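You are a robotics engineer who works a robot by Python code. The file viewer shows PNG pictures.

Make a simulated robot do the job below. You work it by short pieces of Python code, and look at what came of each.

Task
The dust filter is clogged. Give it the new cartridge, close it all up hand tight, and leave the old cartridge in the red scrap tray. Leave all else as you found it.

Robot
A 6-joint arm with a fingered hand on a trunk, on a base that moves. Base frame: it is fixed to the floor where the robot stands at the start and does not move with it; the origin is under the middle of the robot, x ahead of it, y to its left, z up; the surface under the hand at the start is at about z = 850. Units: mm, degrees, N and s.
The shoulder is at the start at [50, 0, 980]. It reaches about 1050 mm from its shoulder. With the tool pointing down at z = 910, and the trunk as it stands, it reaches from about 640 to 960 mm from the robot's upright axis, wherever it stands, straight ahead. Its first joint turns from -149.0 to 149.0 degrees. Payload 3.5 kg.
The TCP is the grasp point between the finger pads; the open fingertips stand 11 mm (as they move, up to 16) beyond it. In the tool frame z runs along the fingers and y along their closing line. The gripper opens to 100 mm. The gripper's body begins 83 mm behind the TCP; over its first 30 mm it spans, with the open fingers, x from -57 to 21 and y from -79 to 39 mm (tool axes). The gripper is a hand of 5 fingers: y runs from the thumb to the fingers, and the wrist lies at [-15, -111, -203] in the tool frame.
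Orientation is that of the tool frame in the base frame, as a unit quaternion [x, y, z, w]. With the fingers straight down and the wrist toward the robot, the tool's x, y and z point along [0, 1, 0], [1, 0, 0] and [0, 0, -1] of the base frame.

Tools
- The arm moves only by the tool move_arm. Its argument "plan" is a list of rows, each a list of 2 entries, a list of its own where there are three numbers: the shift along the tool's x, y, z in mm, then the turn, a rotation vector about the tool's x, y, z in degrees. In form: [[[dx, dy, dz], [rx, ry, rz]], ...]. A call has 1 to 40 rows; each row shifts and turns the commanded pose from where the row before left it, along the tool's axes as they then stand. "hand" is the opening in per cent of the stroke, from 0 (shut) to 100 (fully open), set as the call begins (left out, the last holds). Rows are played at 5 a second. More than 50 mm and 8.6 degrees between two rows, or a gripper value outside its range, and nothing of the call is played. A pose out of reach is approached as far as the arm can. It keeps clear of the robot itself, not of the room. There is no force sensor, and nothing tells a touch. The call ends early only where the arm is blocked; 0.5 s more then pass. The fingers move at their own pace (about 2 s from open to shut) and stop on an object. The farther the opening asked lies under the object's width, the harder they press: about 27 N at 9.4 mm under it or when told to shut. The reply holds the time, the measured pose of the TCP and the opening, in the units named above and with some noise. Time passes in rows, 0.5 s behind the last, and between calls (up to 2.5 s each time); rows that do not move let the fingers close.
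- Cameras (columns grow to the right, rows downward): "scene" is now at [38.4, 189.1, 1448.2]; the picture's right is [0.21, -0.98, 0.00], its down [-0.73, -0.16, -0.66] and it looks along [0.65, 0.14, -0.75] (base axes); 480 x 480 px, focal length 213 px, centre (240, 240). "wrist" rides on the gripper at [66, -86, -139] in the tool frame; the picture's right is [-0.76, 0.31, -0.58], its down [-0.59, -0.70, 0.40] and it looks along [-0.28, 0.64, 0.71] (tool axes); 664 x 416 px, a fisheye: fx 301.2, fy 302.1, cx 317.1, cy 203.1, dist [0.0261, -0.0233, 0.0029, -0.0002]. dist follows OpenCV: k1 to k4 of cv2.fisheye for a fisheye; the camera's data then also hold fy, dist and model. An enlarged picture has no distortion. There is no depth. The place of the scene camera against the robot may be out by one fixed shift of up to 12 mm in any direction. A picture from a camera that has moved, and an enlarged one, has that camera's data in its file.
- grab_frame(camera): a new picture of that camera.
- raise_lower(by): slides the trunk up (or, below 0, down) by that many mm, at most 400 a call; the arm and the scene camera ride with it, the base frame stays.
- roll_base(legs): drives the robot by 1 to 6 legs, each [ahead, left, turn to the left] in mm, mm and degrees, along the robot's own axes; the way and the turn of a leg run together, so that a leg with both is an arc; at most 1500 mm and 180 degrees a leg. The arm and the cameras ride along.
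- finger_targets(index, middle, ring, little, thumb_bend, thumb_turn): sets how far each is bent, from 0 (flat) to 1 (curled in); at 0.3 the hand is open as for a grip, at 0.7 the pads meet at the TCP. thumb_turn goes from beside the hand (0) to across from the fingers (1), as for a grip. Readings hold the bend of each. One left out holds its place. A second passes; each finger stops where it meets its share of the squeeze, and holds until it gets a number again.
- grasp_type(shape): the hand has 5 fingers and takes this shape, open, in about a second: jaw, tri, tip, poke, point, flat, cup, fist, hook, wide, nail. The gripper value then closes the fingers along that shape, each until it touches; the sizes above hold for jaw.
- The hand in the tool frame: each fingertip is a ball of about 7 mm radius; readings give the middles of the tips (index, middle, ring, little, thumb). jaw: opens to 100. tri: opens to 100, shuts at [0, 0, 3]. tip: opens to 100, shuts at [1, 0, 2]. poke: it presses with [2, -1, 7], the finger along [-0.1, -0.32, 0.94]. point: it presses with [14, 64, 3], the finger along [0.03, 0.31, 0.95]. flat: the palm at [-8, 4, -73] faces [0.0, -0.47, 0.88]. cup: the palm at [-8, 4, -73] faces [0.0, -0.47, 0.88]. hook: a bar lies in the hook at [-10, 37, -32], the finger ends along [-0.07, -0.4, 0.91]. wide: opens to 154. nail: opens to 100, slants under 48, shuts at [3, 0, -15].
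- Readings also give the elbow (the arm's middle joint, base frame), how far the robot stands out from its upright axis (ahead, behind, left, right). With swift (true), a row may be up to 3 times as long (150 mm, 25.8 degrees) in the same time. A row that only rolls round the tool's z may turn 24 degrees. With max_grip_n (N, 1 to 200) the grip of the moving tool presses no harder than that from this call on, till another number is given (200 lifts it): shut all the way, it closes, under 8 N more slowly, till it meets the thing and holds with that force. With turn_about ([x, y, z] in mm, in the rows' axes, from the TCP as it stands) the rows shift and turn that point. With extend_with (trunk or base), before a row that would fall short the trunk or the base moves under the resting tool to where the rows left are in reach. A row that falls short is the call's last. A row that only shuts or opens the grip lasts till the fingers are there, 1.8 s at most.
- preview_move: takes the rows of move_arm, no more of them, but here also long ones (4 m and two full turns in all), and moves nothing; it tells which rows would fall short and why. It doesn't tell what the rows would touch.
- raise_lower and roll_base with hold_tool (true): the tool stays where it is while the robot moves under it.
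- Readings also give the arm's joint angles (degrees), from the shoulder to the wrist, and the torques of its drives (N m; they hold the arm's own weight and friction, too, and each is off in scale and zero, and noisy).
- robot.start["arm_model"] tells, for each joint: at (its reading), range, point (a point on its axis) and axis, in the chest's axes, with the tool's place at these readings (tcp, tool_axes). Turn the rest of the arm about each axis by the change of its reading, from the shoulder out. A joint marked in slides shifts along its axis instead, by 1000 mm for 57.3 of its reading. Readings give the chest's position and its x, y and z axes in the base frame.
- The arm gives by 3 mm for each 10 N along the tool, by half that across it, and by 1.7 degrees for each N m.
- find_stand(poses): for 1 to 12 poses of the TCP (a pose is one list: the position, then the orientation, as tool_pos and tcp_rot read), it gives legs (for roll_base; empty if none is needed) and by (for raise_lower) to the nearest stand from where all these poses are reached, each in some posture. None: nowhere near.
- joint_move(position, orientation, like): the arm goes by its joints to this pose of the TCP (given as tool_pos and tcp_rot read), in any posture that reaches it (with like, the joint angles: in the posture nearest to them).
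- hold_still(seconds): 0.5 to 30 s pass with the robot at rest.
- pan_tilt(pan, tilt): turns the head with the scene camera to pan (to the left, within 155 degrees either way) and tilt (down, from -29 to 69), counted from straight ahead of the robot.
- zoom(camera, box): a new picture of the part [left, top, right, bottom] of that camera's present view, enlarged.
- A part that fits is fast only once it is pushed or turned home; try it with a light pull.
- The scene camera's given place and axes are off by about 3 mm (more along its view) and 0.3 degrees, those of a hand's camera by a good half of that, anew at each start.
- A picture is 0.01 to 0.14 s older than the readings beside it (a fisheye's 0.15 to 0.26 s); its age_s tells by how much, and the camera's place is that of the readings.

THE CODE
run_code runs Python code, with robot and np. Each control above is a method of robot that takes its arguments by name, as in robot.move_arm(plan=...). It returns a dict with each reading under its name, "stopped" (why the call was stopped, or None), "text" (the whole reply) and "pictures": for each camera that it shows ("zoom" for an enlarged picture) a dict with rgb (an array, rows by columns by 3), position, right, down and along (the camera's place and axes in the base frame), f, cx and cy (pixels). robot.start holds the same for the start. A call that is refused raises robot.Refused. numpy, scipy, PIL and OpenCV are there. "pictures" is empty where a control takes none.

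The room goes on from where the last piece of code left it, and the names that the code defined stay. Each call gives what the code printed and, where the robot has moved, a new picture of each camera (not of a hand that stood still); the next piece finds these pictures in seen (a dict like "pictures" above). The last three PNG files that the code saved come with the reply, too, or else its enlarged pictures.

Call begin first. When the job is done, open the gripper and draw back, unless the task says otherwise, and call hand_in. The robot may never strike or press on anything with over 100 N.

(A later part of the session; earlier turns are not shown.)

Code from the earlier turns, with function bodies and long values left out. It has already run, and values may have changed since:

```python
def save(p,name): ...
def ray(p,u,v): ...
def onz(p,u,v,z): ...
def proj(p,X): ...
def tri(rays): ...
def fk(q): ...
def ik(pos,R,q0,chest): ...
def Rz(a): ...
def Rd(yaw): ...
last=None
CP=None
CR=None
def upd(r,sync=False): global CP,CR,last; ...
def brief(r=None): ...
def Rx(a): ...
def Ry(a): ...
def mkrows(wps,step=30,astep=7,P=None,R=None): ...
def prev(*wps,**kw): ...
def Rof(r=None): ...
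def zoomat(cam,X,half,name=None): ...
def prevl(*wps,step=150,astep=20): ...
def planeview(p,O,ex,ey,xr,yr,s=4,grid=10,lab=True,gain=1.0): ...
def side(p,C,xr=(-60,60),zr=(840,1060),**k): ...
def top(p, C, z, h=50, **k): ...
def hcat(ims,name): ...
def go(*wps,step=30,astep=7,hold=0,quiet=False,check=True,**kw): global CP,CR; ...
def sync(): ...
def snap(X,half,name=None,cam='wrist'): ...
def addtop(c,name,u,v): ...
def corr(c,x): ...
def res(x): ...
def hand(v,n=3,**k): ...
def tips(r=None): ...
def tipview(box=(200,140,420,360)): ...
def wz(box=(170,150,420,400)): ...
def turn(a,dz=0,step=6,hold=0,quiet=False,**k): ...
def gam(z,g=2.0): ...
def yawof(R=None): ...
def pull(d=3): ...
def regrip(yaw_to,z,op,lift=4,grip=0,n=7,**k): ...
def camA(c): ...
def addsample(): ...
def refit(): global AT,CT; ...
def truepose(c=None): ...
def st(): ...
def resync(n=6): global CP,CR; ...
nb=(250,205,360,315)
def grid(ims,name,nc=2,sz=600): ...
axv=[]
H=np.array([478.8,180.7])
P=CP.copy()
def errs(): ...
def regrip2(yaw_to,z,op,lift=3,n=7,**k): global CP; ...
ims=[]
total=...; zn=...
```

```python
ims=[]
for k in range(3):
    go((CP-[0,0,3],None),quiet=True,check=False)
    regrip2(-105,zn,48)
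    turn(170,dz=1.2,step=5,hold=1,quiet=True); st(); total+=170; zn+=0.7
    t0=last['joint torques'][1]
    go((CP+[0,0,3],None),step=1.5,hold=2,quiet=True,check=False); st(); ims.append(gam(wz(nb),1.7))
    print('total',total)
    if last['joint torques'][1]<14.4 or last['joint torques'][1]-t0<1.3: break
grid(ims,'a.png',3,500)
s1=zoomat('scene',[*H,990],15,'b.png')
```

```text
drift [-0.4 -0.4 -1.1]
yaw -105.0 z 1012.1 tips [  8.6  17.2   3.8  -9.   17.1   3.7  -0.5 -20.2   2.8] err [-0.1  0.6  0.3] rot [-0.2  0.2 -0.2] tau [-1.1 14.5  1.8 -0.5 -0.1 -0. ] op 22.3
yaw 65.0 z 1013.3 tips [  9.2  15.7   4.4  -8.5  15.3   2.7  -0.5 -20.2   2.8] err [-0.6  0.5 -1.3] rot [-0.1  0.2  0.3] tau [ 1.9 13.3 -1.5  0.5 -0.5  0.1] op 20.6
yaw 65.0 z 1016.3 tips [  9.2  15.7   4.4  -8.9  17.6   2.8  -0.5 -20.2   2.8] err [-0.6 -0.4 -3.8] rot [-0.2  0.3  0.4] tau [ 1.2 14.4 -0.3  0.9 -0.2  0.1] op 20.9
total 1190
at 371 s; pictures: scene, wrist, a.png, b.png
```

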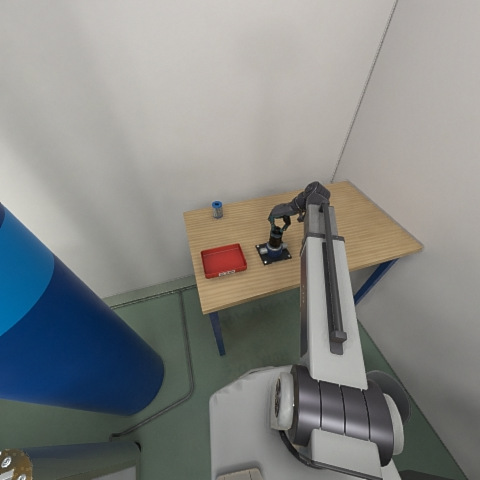

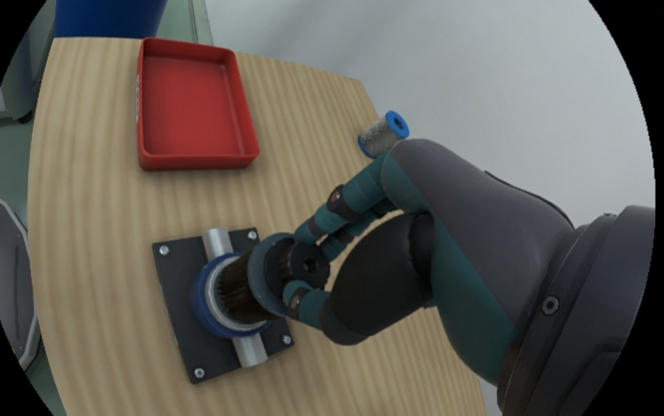

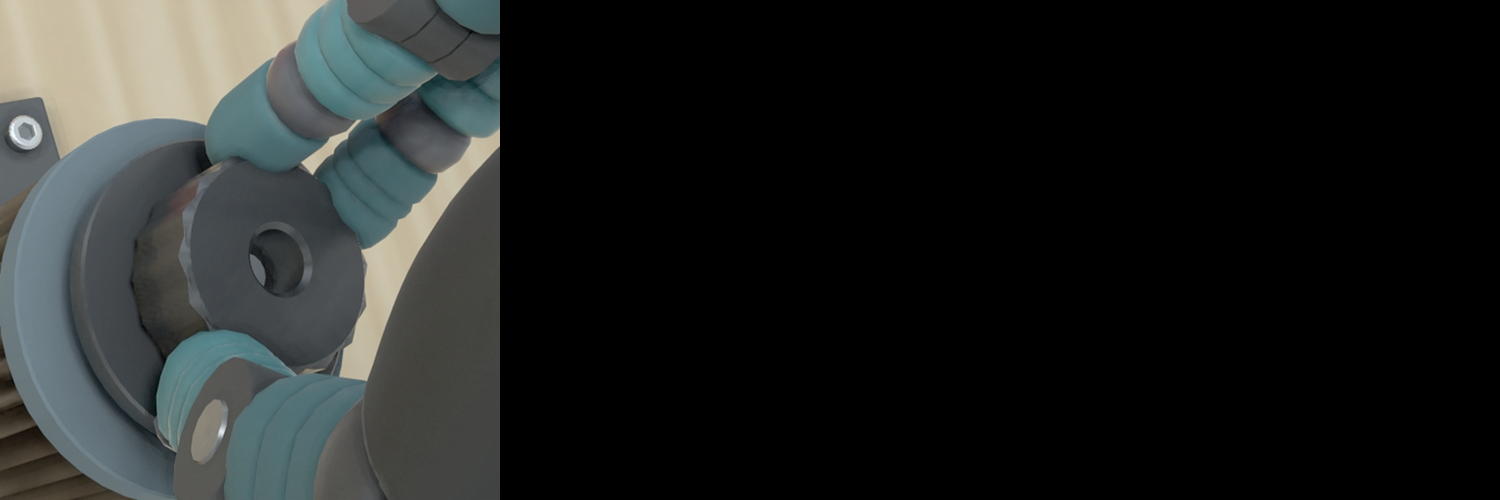

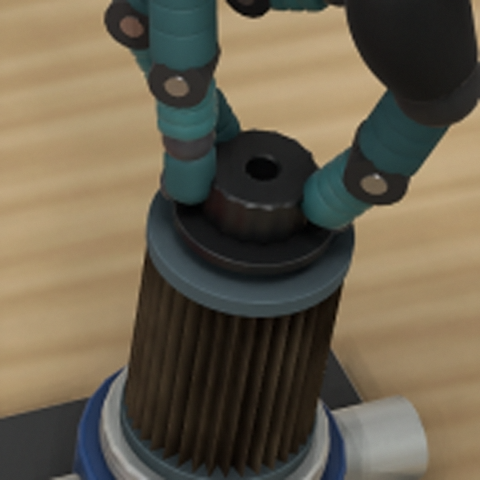

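```python
sa=s1
go((CP+[0,0,3],None),step=1.5,hold=2,quiet=True,check=False); st(); a=wz(nb)
s1=zoomat('scene',[*H,990],15)
grid([gam(sa,1.5),gam(s1,1.5),gam(a,1.7)],'a.png',3,500)
```

```text
yaw 65.0 z 1019.3 tips [  9.2  15.7   4.4  -9.1  17.    4.1  -0.5 -20.2   2.8] err [ 0.9  0.4 -6.2] rot [-0.2  0.3  0.3] tau [ 1.3 18.1  0.4  1.7  0.1  0.1] op 20.0
at 372 s; pictures: scene, wrist, a.png
```

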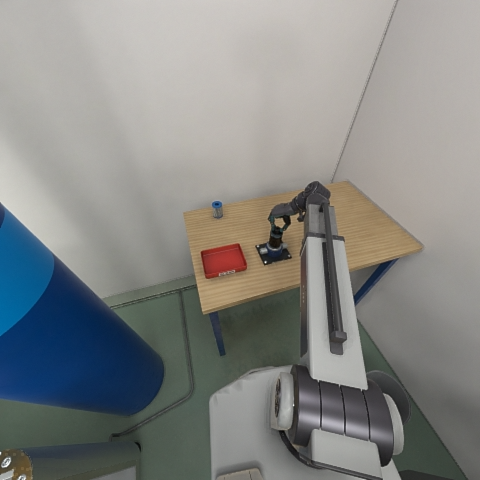

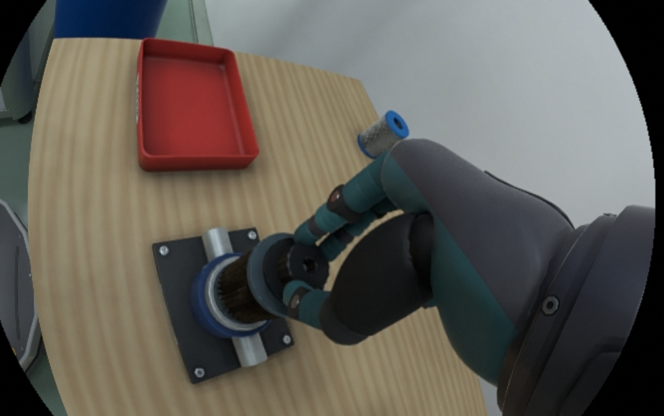

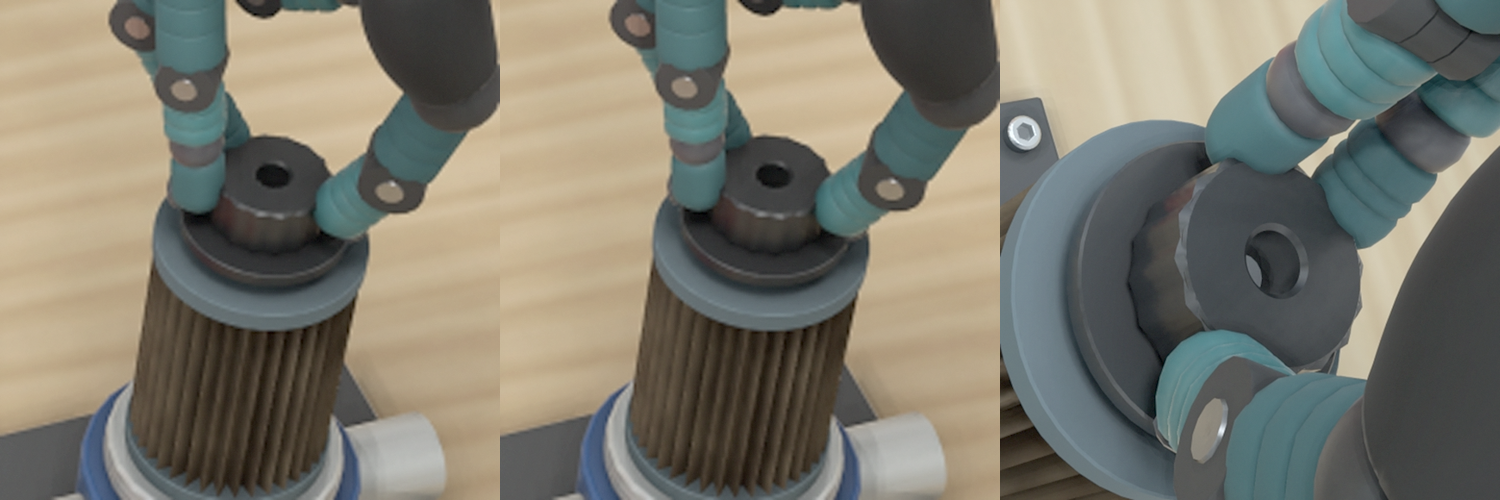

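```python
ims=[];ims2=[]
go((CP-[0,0,3],None),quiet=True,check=False)
for k in range(3):
    go((CP-[0,0,2.5],None),quiet=True,check=False)
    regrip2(-105,zn,48)
    go((CP+[0,0,1.2],None),quiet=True,check=False)
    turn(170,dz=1.5,step=5,hold=1,quiet=True); st(); total+=170; zn+=0.6
    t0=last['joint torques'][1]
    go((CP+[0,0,3],None),step=1.5,hold=2,quiet=True,check=False); st(); ims.append(gam(wz(nb),1.7)); ims2.append(gam(zoomat('scene',[*H,990],15),1.5))
    print('total',total)
    if last['joint torques'][1]<14.6: break
grid(ims+ims2,'a.png',len(ims),500)
```

```text
drift [-0.5 -0.2 -1.1]
yaw -105.0 z 1012.8 tips [  9.3  15.9   3.6  -9.1  16.4   4.1  -0.7 -19.8   2.4] err [ 0.5 -0.1  0.3] rot [-0.3  0.5  0.4] tau [-0.6 15.   0.8 -0.7 -0.2  0.1] op 21.9
yaw 65.0 z 1015.5 tips [  9.3  15.9   3.6  -9.9  16.9   4.2   0.3 -18.2   3.7] err [-0.6  0.1 -1.7] rot [-0.2  0.1  0.2] tau [ 1.  13.3 -1.1  0.6 -0.1  0.1] op 18.9
yaw 65.0 z 1018.5 tips [  9.3  15.9   3.6  -9.9  16.9   4.2   0.3 -18.2   3.7] err [ 1.1 -0.4 -3.4] rot [-0.2  0.2  0.1] tau [ 1.4 15.9 -0.5  1.3 -0.1  0.1] op 18.7
total 1360
drift [-0.5  0.2 -1.4]
yaw -105.0 z 1013.4 tips [  8.7  16.7   4.2  -8.5  17.3   3.2  -0.2 -20.5   2.9] err [ 1.  -1.  -0.2] rot [-0.4  0.   0.2] tau [-0.5 14.   0.5 -0.6 -0.6 -0. ] op 19.9
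yaw 65.0 z 1016.1 tips [  8.7  16.7   4.2  -9.1  15.8   2.2  -1.  -19.9   3.2] err [-0.8  0.8 -1.9] rot [-0.1  0.3  0.5] tau [ 0.7 13.6 -1.2  0.6 -0.2  0. ] op 19.8
yaw 65.0 z 1019.1 tips [  8.7  16.7   4.2  -9.1  15.8   2.2   0.8 -20.3   2.7] err [ 0.5 -0.6 -3.7] rot [-0.4  0.3  0.3] tau [ 0.8 14.2 -0.1  0.6  0.1  0.1] op 19.8
total 1530
at 415 s; pictures: scene, wrist, a.png
```

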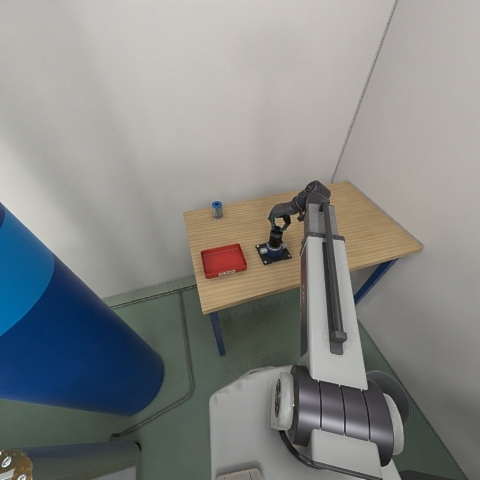

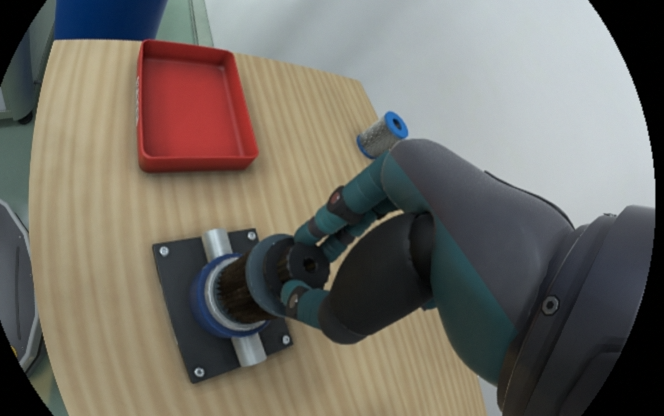

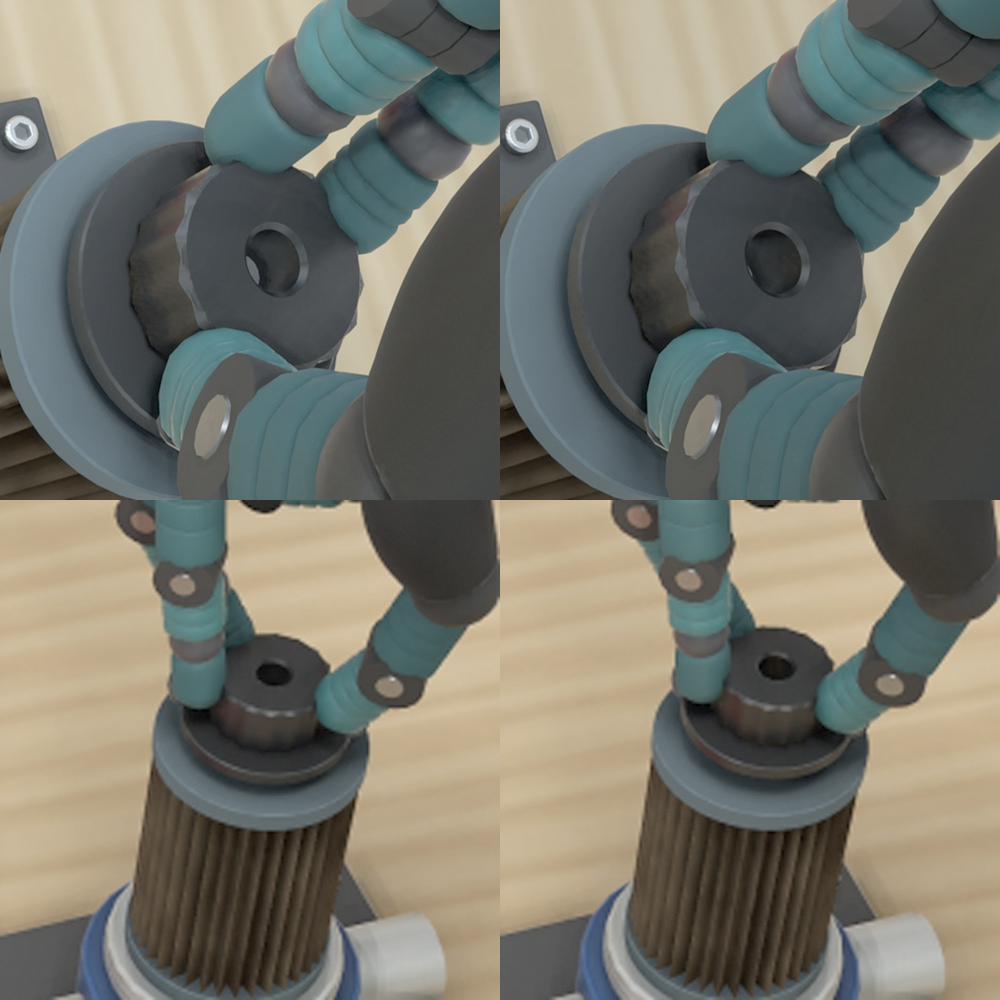

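```python
ims=[];ims2=[]
for dz in (4,18):
    go((CP+[0,0,dz],None),step=2,hold=2,quiet=True,check=False); st(); ims.append(gam(wz(nb),1.7)); ims2.append(gam(zoomat('scene',[*H,990],15),1.5))
    if last['joint torques'][1]>15.5: break
grid(ims+ims2,'a.png',len(ims),500)
```

```text
yaw 65.0 z 1023.1 tips [  8.7  16.7   4.2  -9.1  15.8   2.2   0.  -19.9   3. ] err [-0.7  1.2 -2.4] rot [-0.2  0.3  0.4] tau [ 0.8 13.4  0.1  0.6 -0.1  0. ] op 19.8
yaw 65.0 z 1041.1 tips [  9.7  14.5   3.6  -9.1  15.8   2.2   0.  -19.9   3. ] err [ 0.2  1.1 -3. ] rot [-0.1  0.3  0.3] tau [ 0.2 12.9  1.9  1.1  0.3  0.1] op 19.8
at 418 s; pictures: scene, wrist, a.png
```

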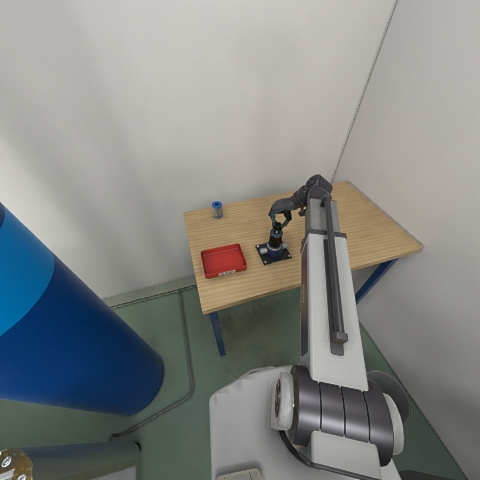

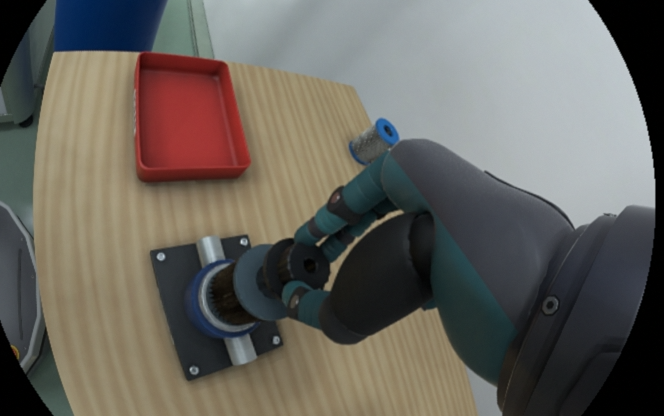

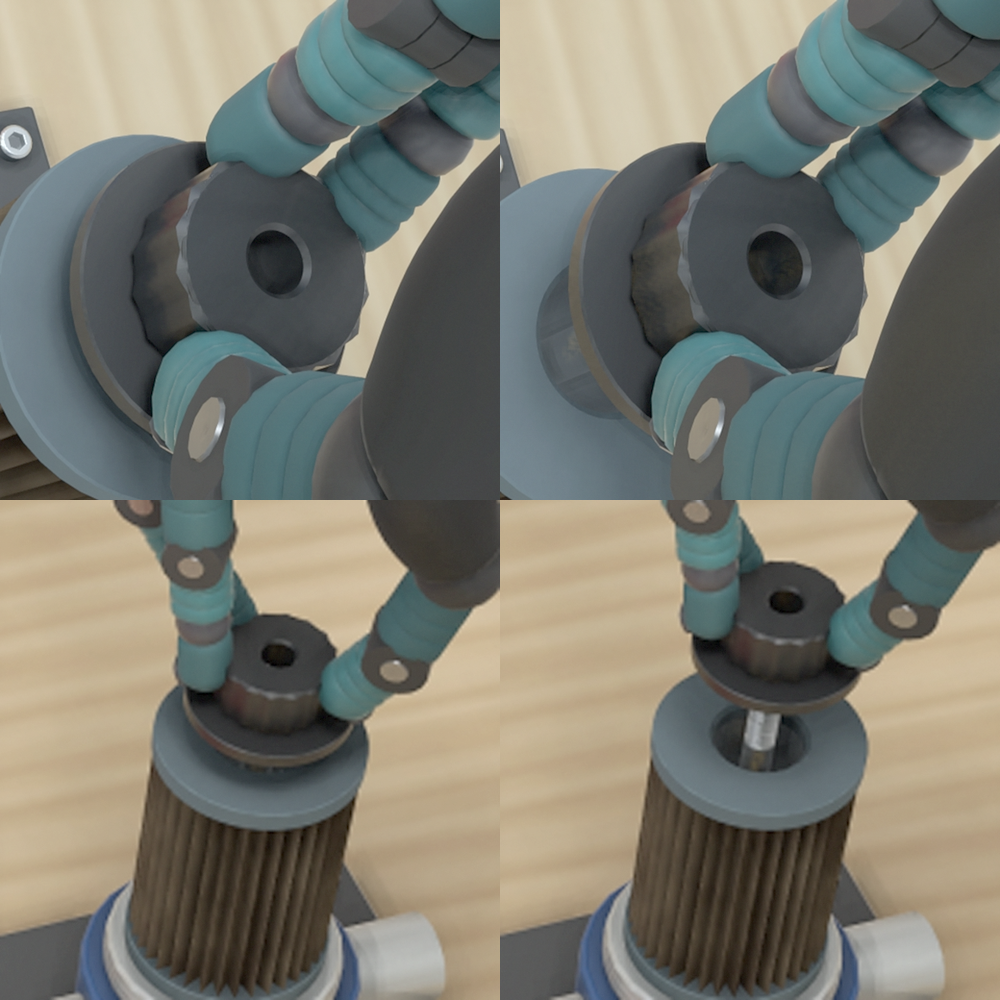

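```python
nut_ref=wz(nb)
CP[2]-=2.8
NP=np.array([590.,335.])
go(([*H,1060],None),step=8,quiet=True)
go(([*NP,1060],Rd(20)),step=20,astep=5,quiet=True)
go(([*NP,885],None),step=20,hold=1,quiet=True); st()
def touchdown(zs,drop=1.7,n0=2):
    T=[]
    for z in zs:
        go(([CP[0],CP[1],z],None),step=3,hold=1,quiet=True,check=False); st()
        t=last['joint torques'][1]
        if len(T)>=n0 and t<np.mean(T)-drop: print('contact'); return True
        T.append(t)
    return False
touchdown([876,872,869,867,865.5,864,862.5,861,859.5,858])
grid([gam(wz(nb),1.5),gam(zoomat('scene',[*NP,860],15),1.3)],'a.png')
```

```text
yaw 20.0 z 885.0 tips [  9.7  14.5   3.6  -9.1  15.8   2.2  -0.1 -19.9   3. ] err [-2.2  0.3  0.4] rot [-0.2  0.3  0.4] tau [ 0.1 15.6 -3.6  0.2  1.1  0.1] op 19.3
yaw 20.0 z 876.0 tips [  9.7  14.5   3.6  -9.1  15.8   2.2  -0.1 -19.9   3. ] err [-2.3  0.2 -0.7] rot [-0.3  0.4  0.4] tau [-0.1 15.  -4.6  0.2  1.1  0.1] op 19.3
yaw 20.0 z 872.0 tips [  9.5  15.1   3.4  -9.1  15.8   2.2   1.1 -19.6   2.8] err [-2.1 -1.1  1.1] rot [-0.2  0.2  0.4] tau [-0.4 15.9 -4.   0.1  0.9  0.1] op 20.4
yaw 20.0 z 869.0 tips [ 10.   15.8   4.   -9.1  15.8   2.2   1.1 -19.6   2.8] err [-3.  -1.   1.1] rot [-0.2  0.2  0.4] tau [ 0.2 15.6 -3.9  0.3  1.   0.1] op 20.5
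yaw 20.0 z 867.0 tips [  8.9  16.    4.4  -9.1  15.8   2.2   1.1 -19.6   2.8] err [-1.6 -0.8  0.5] rot [-0.1  0.3  0.4] tau [ 0.9 13.8 -3.7  0.1  0.7  0. ] op 20.5
contact
at 427 s; pictures: scene, wrist, a.png
```

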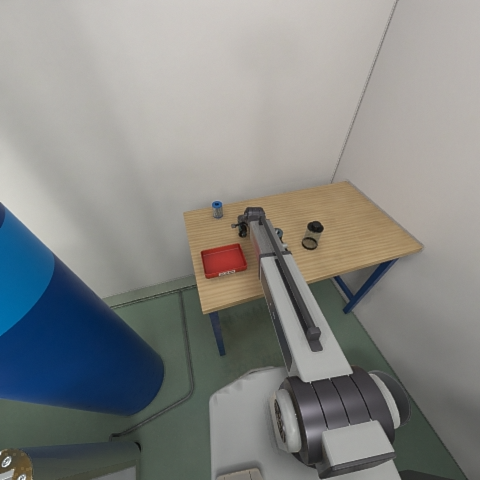

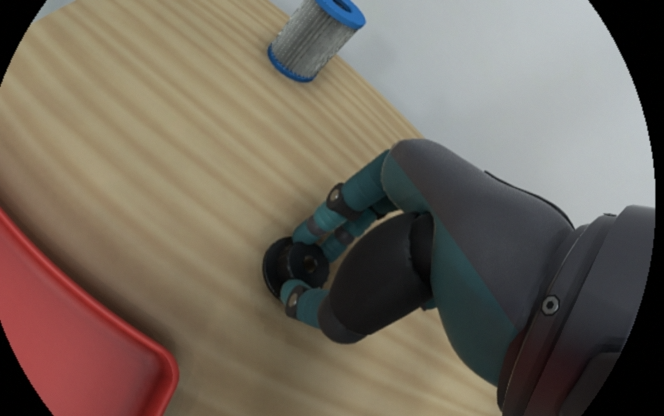

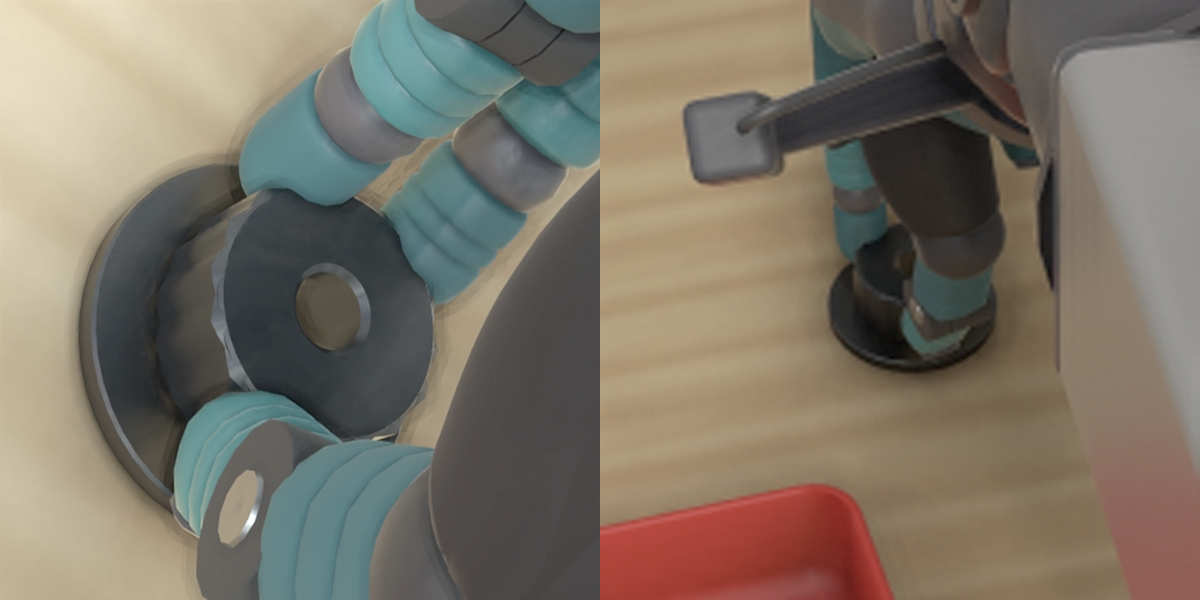

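```python
go(([*NP,866.2],None),hold=1,quiet=True,check=False); st()
go(([*NP,867.5],None),hold=1,quiet=True,check=False); st()
hand(52,6); go(hold=1,quiet=True); nut_open=wz(nb)
go(([*NP,900],None),step=10,hold=3,quiet=True); st()
NC=np.array([729.,488.])
c1=snap([*NC,900],50)
go(([600,400,1000],Rd(0)),hold=3,quiet=True); st()
c2=snap([*NC,900],50)
tr=robot.grab_frame(camera='wrist')['pictures']['wrist']
hcat([side(c1,NC,xr=(-45,45),zr=(830,960),s=5),side(c2,NC,xr=(-45,45),zr=(830,960),s=5),top(c2,NC,933,h=45,s=6)],'a.png')
```

```text
yaw 20.0 z 866.2 tips [  8.9  16.    4.4  -9.1  15.8   2.2   1.1 -19.6   2.8] err [-1.8 -0.6  1.1] rot [-0.1  0.2  0.4] tau [-0.8 12.  -4.6  0.2  0.2  0.1] op 20.2
yaw 20.0 z 867.5 tips [  8.9  16.    4.4  -9.1  15.8   2.2   1.1 -19.6   2.8] err [-1.5 -0.9 -0. ] rot [-0.1  0.3  0.4] tau [ 0.1 13.5 -3.7  0.1  0.7 -0. ] op 20.2
yaw 20.0 z 900.0 tips [  9.3  33.2   3.8  -8.1  32.8   2.6  -0.4 -33.7   3.7] err [-2.7 -0.2  0.2] rot [-0.2  0.2  0.3] tau [ 0.  14.5 -2.8  0.3  1.   0.1] op 53.0
yaw -0.0 z 1000.0 tips [  9.3  33.2   3.8  -8.1  32.8   2.6  -0.4 -33.7   3.7] err [-2.5 -0.5 -0.4] rot [-0.1  0.3  0.2] tau [-0.4 16.4 -0.1 -0.1  0.8  0. ] op 53.0
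at 434 s; pictures: scene, wrist, a.png
```

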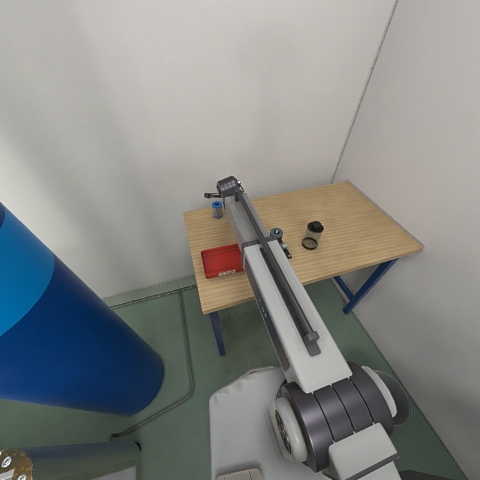

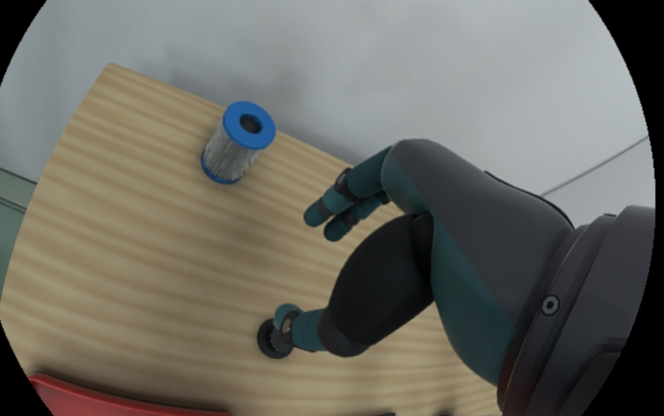

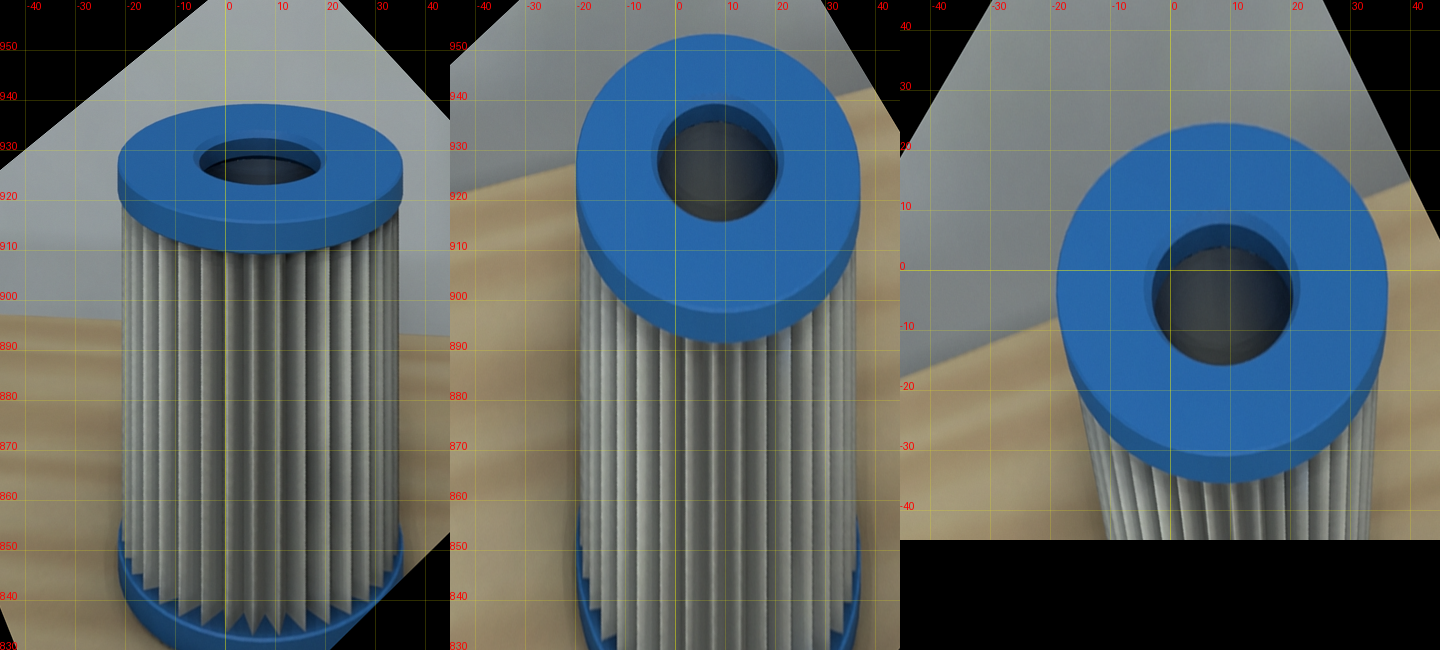

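```python
go(([560,330,1060],Rd(20)),quiet=True)
hand(85,3)
go(([*H,1060],Rd(30)),hold=3,quiet=True); st()
o1=wz((200,220,340,360))
go(([*H,977],None),step=12,hold=2,quiet=True); st()
cb=(220,170,390,340)
o2=wz(cb)
hand(0,8,max_grip_n=15); go(hold=1,quiet=True); st()
old_ref=wz(cb)
for dz in (3,3,6):
    go((CP+[0,0,dz],None),step=2,hold=2,quiet=True,check=False); st()
grid([gam(o1,1.4),gam(o2,1.4),gam(old_ref,1.4),gam(wz(cb),1.4),gam(zoomat('scene',[*H,950],22),1.4)],'a.png',3,500)
```

```text
yaw 30.0 z 1060.0 tips [  8.9  49.    1.4  -8.3  49.5   4.1  -0.5 -49.9   3.2] err [-0.9 -1.5  1.9] rot [-0.3  0.2  0.4] tau [-1.1 12.5  3.1  0.6  0.8  0.1] op 85.2
yaw 30.0 z 977.0 tips [  8.9  49.    1.4  -8.3  49.5   4.1  -0.5 -49.9   3.2] err [-2.2 -0.6  0.2] rot [-0.3  0.2  0.4] tau [-0.5 12.2 -0.6  0.6  0.6  0.2] op 85.2
yaw 30.0 z 977.0 tips [  8.9  29.9   3.6  -8.9  27.7   3.9   0.  -32.2   2.9] err [-1.  -1.   1.7] rot [-0.4  0.3  0.3] tau [-0.7 12.7  0.1  0.9  1.1  0.1] op 44.9
yaw 30.0 z 980.0 tips [  8.9  29.9   3.6  -8.9  27.7   3.9   0.  -32.2   2.9] err [-2.  -0.9  1.9] rot [-0.4  0.2  0.4] tau [-0.5 13.  -0.3  0.9  1.   0.1] op 44.9
yaw 30.0 z 983.0 tips [  8.9  29.9   3.6  -8.9  27.7   3.9   0.  -32.2   2.9] err [-0.7 -1.4  1. ] rot [-0.3  0.2  0.2] tau [-0.3 12.1 -0.6  0.9  0.9  0.1] op 44.9
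yaw 30.0 z 989.0 tips [  8.5  28.7   4.2  -7.8  28.2   3.4   0.  -32.2   2.9] err [-0.9 -0.7  1.3] rot [-0.4  0.2  0.3] tau [-0.7 12.4 -0.7  0.8  0.8  0. ] op 44.6
at 448 s; pictures: scene, wrist, a.png
```

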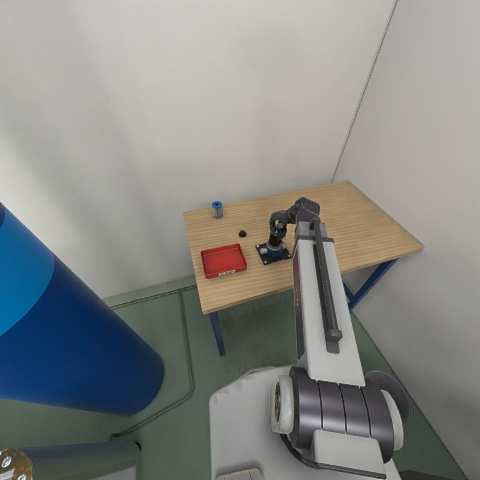

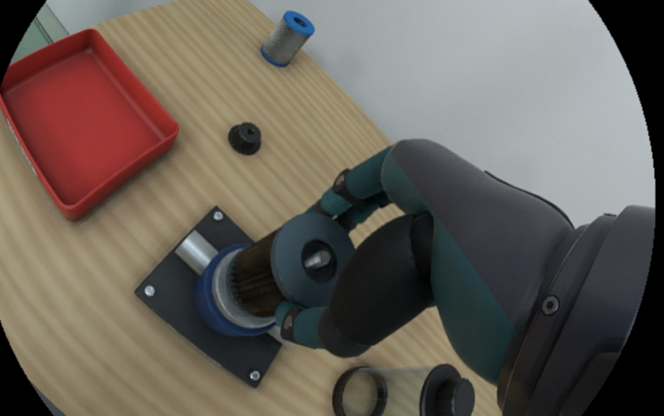

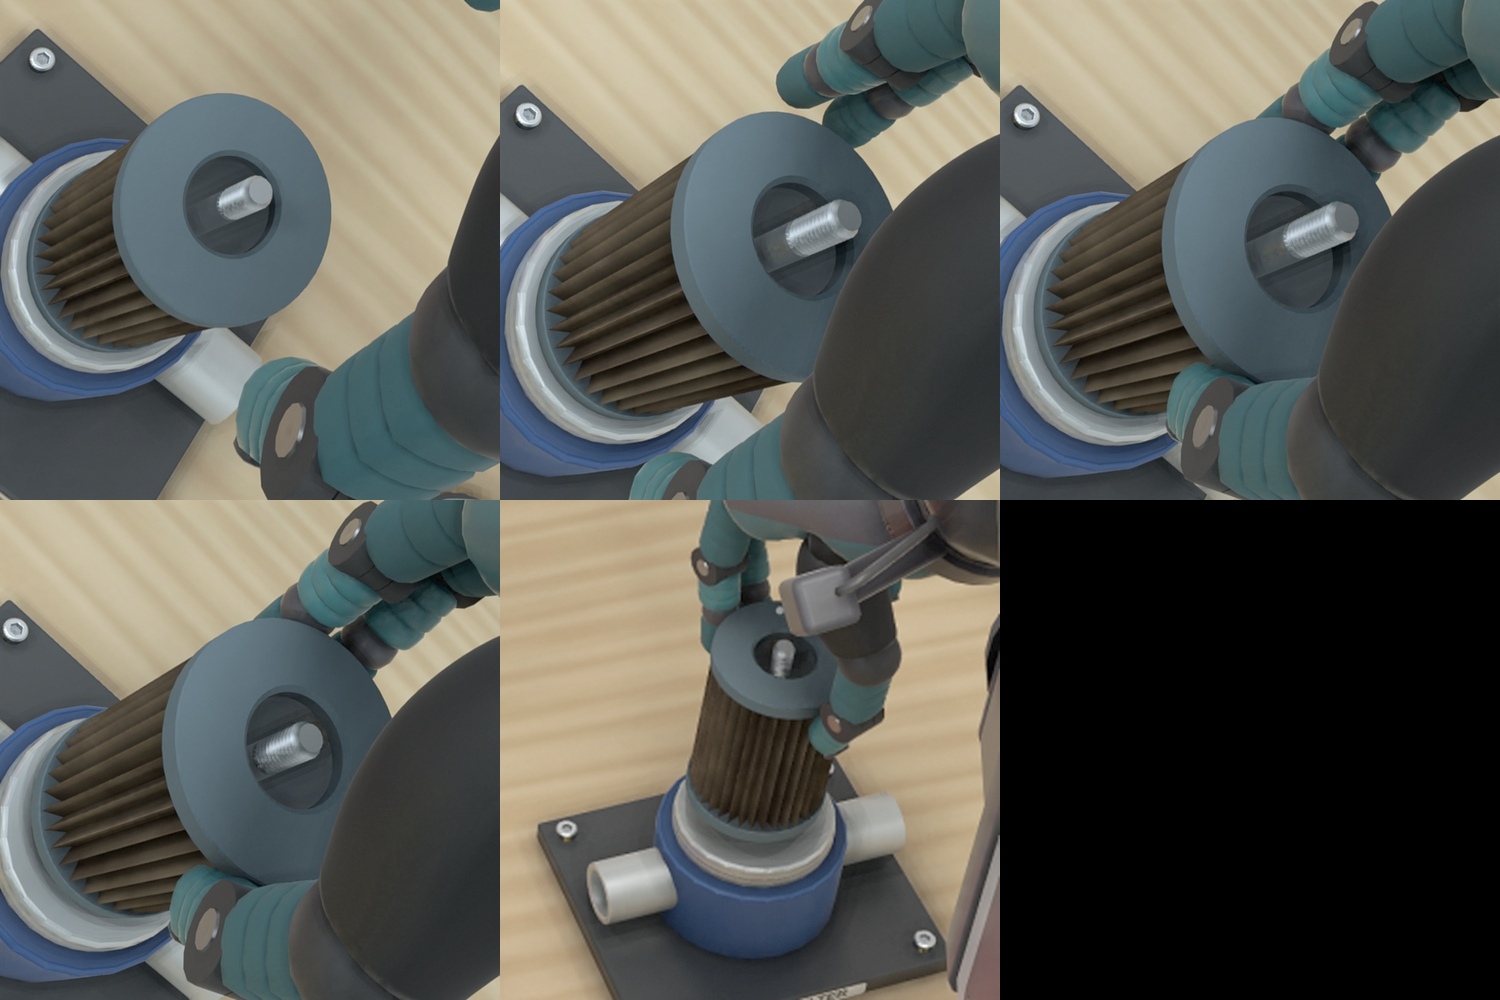

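```python
w=seen['wrist']
cs=np.array([onz(w,*uv,880) for uv in [(93,30),(180,128),(74,213),(3,82)]]); print(cs,cs.mean(0))
go(([*H,1100],None),step=10,hold=2,quiet=True); st()
h1=wz((200,220,340,360))
TP=cs.mean(0)[:2]+[5,0]
go(([470,300,1100],Rd(-5)),([*TP,1100],Rd(-20)),step=20,astep=5,quiet=True)
go(([*TP,945],None),step=20,hold=2,quiet=True); st()
grid([gam(h1,1.4),gam(zoomat('scene',[*H,950],22),1.4)],'a.png',2,600)
```

```text
[[435.4 520.7 880. ]
 [498.9 349.7 880. ]
 [373.6 297.9 880. ]
 [319.9 465.3 880. ]] [407.  408.4 880. ]
yaw 30.0 z 1100.0 tips [  8.5  28.7   4.2  -9.1  27.8   4.2   0.  -32.2   2.9] err [1.6 0.1 0.5] rot [-0.2  0.2  0.4] tau [-0.2 12.1  5.2  0.9  0.9  0.1] op 44.6
yaw -20.0 z 945.0 tips [  7.7  29.2   4.1  -9.1  27.8   4.2   0.  -32.2   2.9] err [-2.  -1.6 -1.6] rot [-0.4  0.5  0.5] tau [-0.3 13.  -2.3 -0.7  0.6  0. ] op 44.3
at 456 s; pictures: scene, wrist, a.png
```

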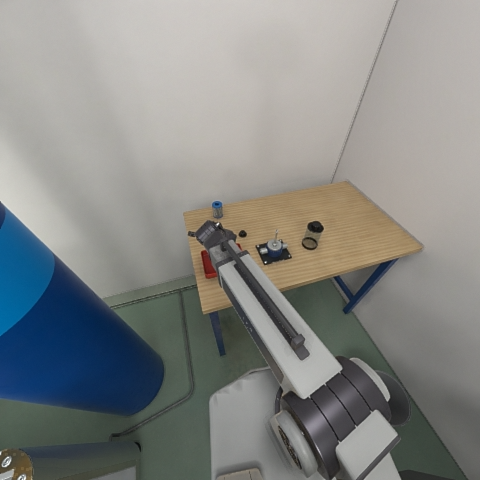

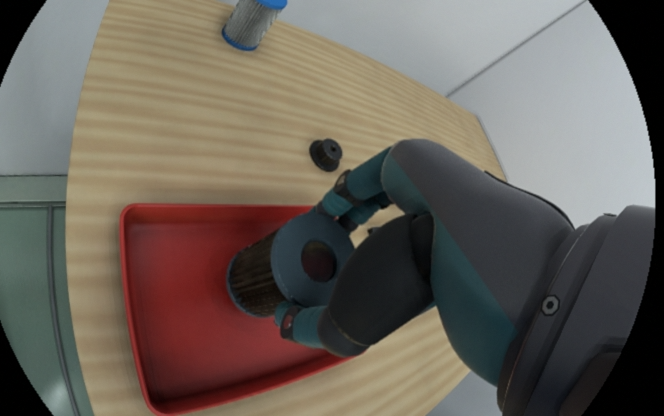

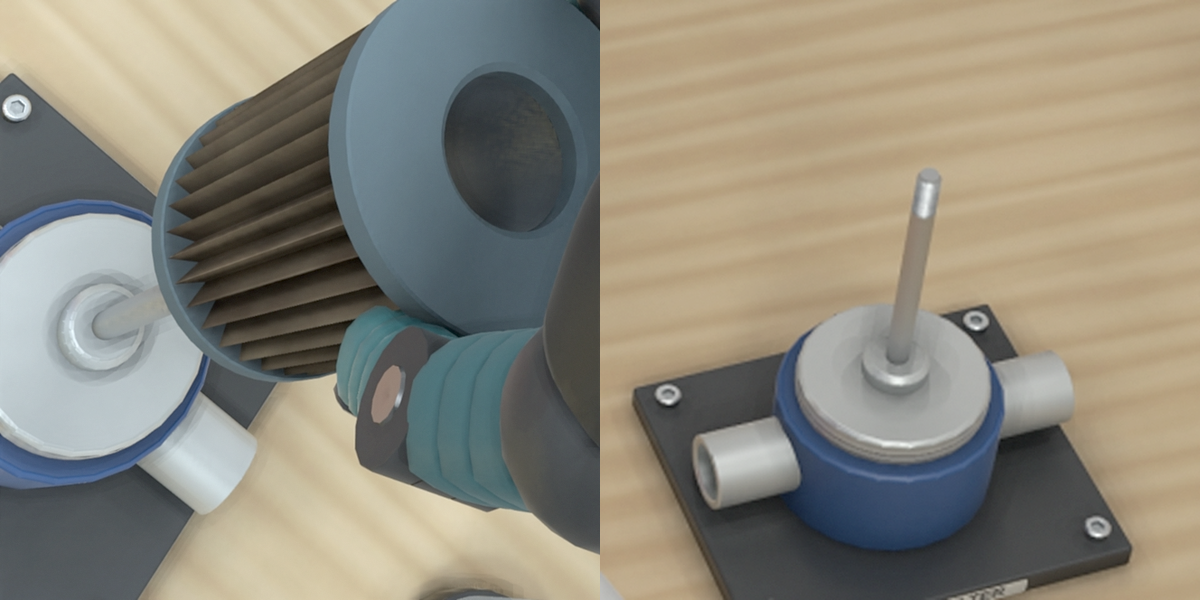

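```python
ok=touchdown([930,926,923,921,919.5,918,916.5,915,913.5,912,910.5],drop=1.6)
if ok:
    hand(80,7)
    go((CP+[0,0,90],None),step=12,hold=2,quiet=True); st()
```

```text
yaw -20.0 z 930.0 tips [  7.7  29.2   4.1  -9.1  27.8   4.2   0.  -32.2   2.9] err [-1.3 -1.2  0.7] rot [-0.3  0.5  0.5] tau [-0.2 12.6 -2.5 -0.7  0.7  0.2] op 44.3
yaw -20.0 z 926.0 tips [  7.7  29.2   4.1  -9.1  27.8   4.2  -1.8 -32.1   3.5] err [-3.7  0.4  1.3] rot [-0.4  0.5  0.6] tau [-0.  12.5 -2.4 -0.7  0.5  0.1] op 43.4
yaw -20.0 z 923.0 tips [  7.7  29.2   4.1  -9.1  27.8   4.2  -0.1 -32.    2.6] err [-1.8  0.6 -1. ] rot [-0.3  0.4  0.4] tau [-0.1 12.  -3.4 -0.8  0.6  0.1] op 43.6
yaw -20.0 z 921.0 tips [  7.7  29.2   4.1  -9.1  27.8   4.2  -0.1 -32.    2.6] err [-2.3 -0.4  0.2] rot [-0.3  0.5  0.6] tau [ 0.1 11.  -2.3 -0.4  0.5  0.1] op 43.6
yaw -20.0 z 919.5 tips [  7.9  29.3   4.5  -9.1  27.8   4.2  -0.2 -31.5   2.3] err [-0.9 -0.8  1.8] rot [-0.4  0.6  0.6] tau [-0.1 10.4 -1.8 -0.1  0.2  0. ] op 44.6
yaw -20.0 z 918.0 tips [  7.9  29.3   4.5  -9.1  27.8   4.2  -0.2 -31.5   2.3] err [-1.7  0.   2.6] rot [-0.1  0.5  0.7] tau [-1.3  8.7 -2.6  0.4 -0.1 -0.1] op 44.6
contact
yaw -20.0 z 1008.0 tips [  8.5  45.8   2.9  -9.3  47.6   4.1  -0.9 -48.1   3.1] err [-1.7  0.1 -0.6] rot [-0.3  0.5  0.5] tau [ 0.3 11.2  0.9 -0.7  0.6  0.1] op 80.1
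at 465 s; pictures: scene, wrist
```

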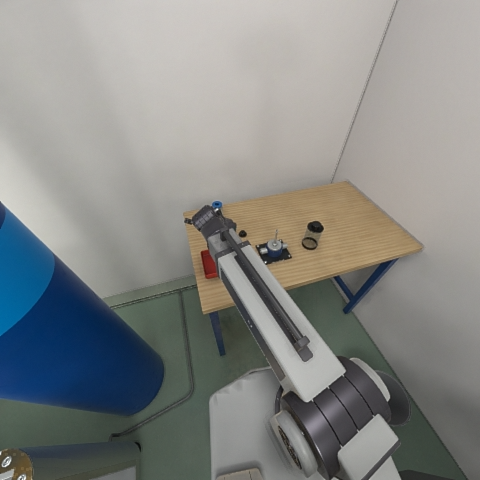

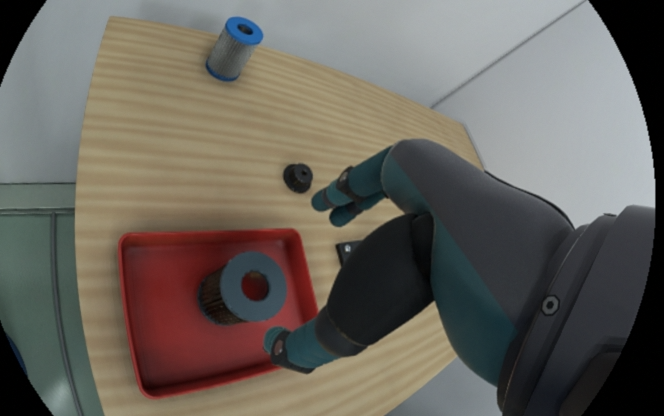

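```python
go((CP+[20,0,40],None),quiet=True)
r=upd(robot.roll_base(legs=[[19,67,0]]),True); print(r['robot x, y, heading'],r['stopped'])
resync(4)
NC=np.array([728.,480.])
go(([600,470,1030],Rd(10)),([*(NC-[10,5]),985],Rd(20)),hold=3,quiet=True); st()
c3=snap([*NC,915],55)
hcat([top(c3,NC,930,h=45,s=6)],'a.png')
prevl(([*NC,985],Rd(20)),([*NC,914],None))
```

```text
[-177.3, 196.9, 12.1] None
offset [-0.3 -1.8  1.2] [-0.6 -1.9  1.9] sd [0.4 0.5 1.1] [0.5 1.2 0.4] [-0. -0.  0.]
yaw 20.0 z 985.0 tips [  8.5  45.8   2.9  -9.3  47.6   4.1  -0.9 -48.1   3.1] err [-0.8  0.8 -0.5] rot [-0.3  0.2 -0.1] tau [-0.1 17.6 -0.1  0.2  1.1  0.1] op 80.1
2 every row is in reach
at 473 s; pictures: scene, wrist, a.png
```

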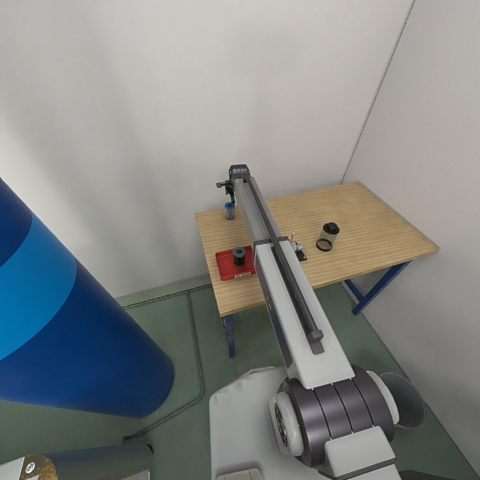

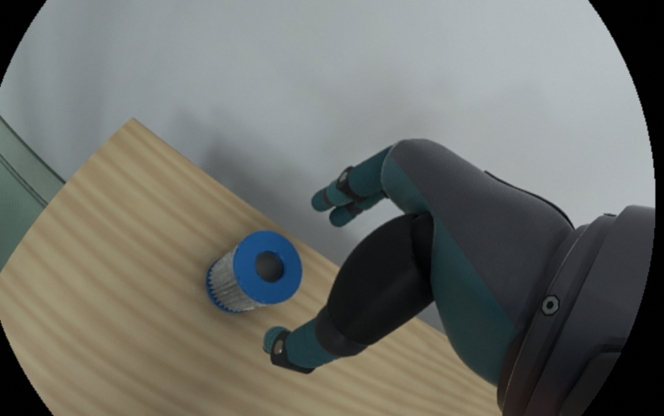

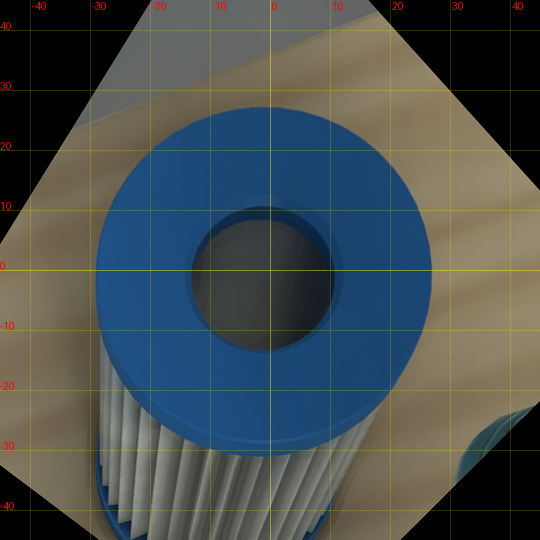

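```python
NC=np.array([728.3,482.])
hand(85,2)
go(([*NC,960],None),quiet=True)
go(([*NC,917],None),step=10,hold=3,quiet=True); st()
n2=wz(cb)
def toolcam(c):
    d=dict(c); d['position']=CT.copy(); d['right'],d['down'],d['along']=AT.T; return d
def tooltop(c,zt,h=35,s=8,**k):  # hand-fixed view on plane z_tool=zt: right=-x_tool, up=+y_tool
    return planeview(toolcam(c),[0,0,zt],[-1,0,0],[0,1,0],(-h,h),(-h,h),s=s,grid=5,**k)
hcat([tooltop(o2,-13.7,gain=1.4),tooltop(n2,-13.7,gain=1.4)],'a.png')
```

```text
yaw 20.0 z 917.0 tips [  9.2  49.3   2.   -8.8  48.9   4.3  -0.2 -49.8   3.8] err [ 2.2  1.9 -1.5] rot [-0.3  0.1 -0. ] tau [-0.1 18.4 -2.2  0.2  1.   0.2] op 85.4
at 477 s; pictures: scene, wrist, a.png
```

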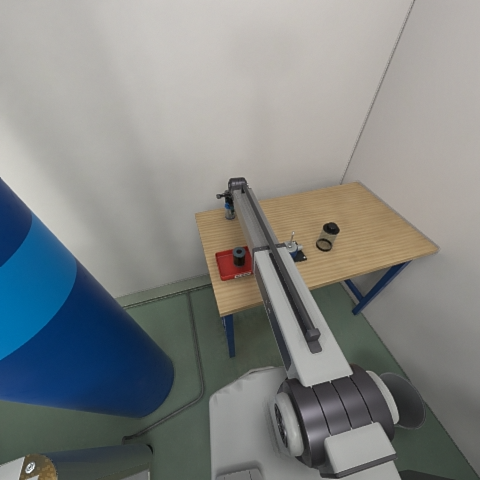

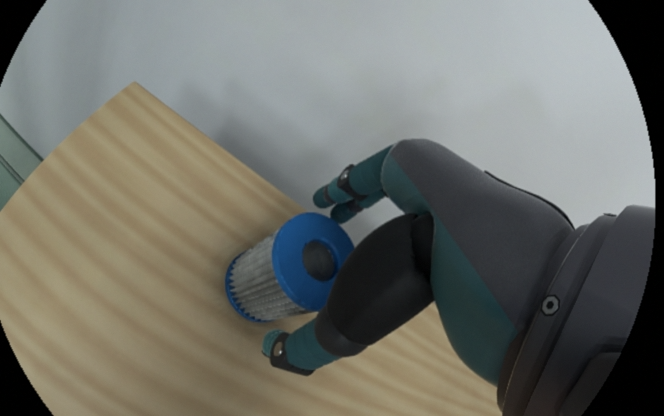

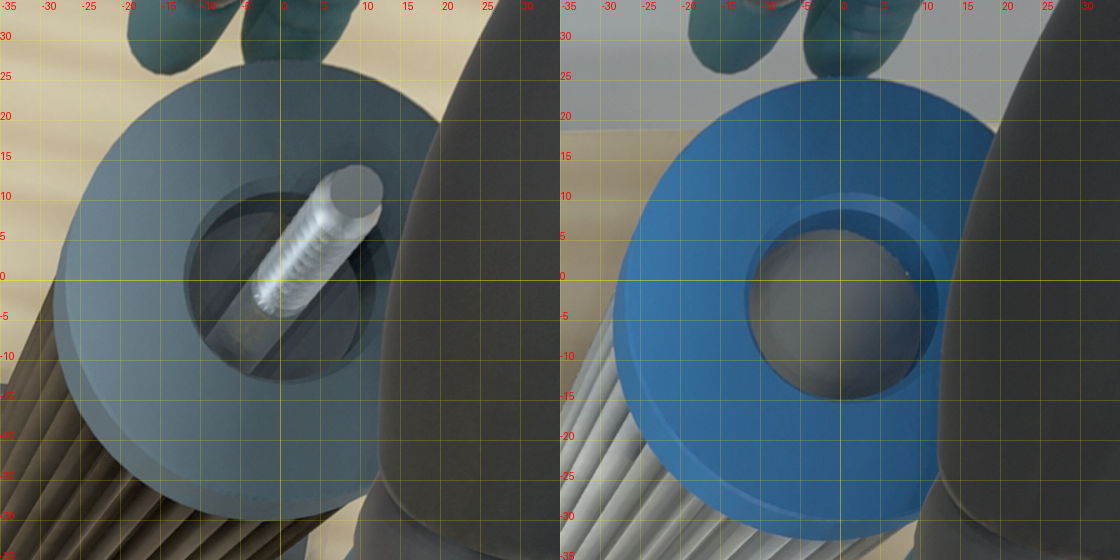

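```python
hand(0,9,max_grip_n=12); go(hold=1,quiet=True); st()
g1=wz(cb)
go((CP+[0,0,15],None),step=5,hold=2,quiet=True); st()
go(([*(NC-[20,10]),1050],None),step=20,quiet=True)
go(([600,330,1110],Rd(25)),([*H,1110],Rd(30)),step=22,astep=5,hold=2,quiet=True); st()
resync(4)
go(([*H,1092],Rd(30)),step=8,hold=3,quiet=True); st()
g2=wz(cb); h2=wz((200,220,340,360))
sc=zoomat('scene',[*H,1000],28)
grid([gam(old_ref,1.4),gam(g1,1.4),gam(g2,1.4),gam(h1,1.4),gam(h2,1.4),gam(sc,1.3)],'a.png',3,500)
```

```text
yaw 20.0 z 917.0 tips [  8.3  30.5   3.9  -9.1  28.4   4.5   0.3 -33.1   3.7] err [ 2.2  1.9 -1.6] rot [-0.3  0.1 -0. ] tau [-0.2 18.8 -1.6  0.2  1.   0.1] op 46.0
yaw 20.0 z 932.0 tips [  8.3  30.5   3.9  -9.1  28.4   4.5   0.3 -33.1   3.7] err [ 1.2  1.  -1.2] rot [-0.2  0.1 -0.1] tau [-0.4 18.8 -1.5  0.2  1.1  0.1] op 46.0
yaw 30.0 z 1110.0 tips [  8.3  30.5   3.9  -7.7  27.8   4.2   0.3 -33.1   3.7] err [ 0.9  0.8 -0.2] rot [ 0.  -0.   0.1] tau [-0.8 12.3  4.8  0.8  0.8  0.1] op 45.2
offset [ 0.9  0.2 -0.1] [1.  0.1 0.6] sd [0.4 0.6 0.6] [0.6 0.6 0.6] [ 0.  -0.1  0.1]
yaw 30.0 z 1092.0 tips [  7.7  30.6   4.3  -7.7  27.8   4.2   1.3 -33.1   2.3] err [ 0.8 -0.1 -0.3] rot [-0.1 -0.2 -0. ] tau [-0.  12.8  4.7  0.8  0.8  0.1] op 45.2
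at 492 s; pictures: scene, wrist, a.png
```

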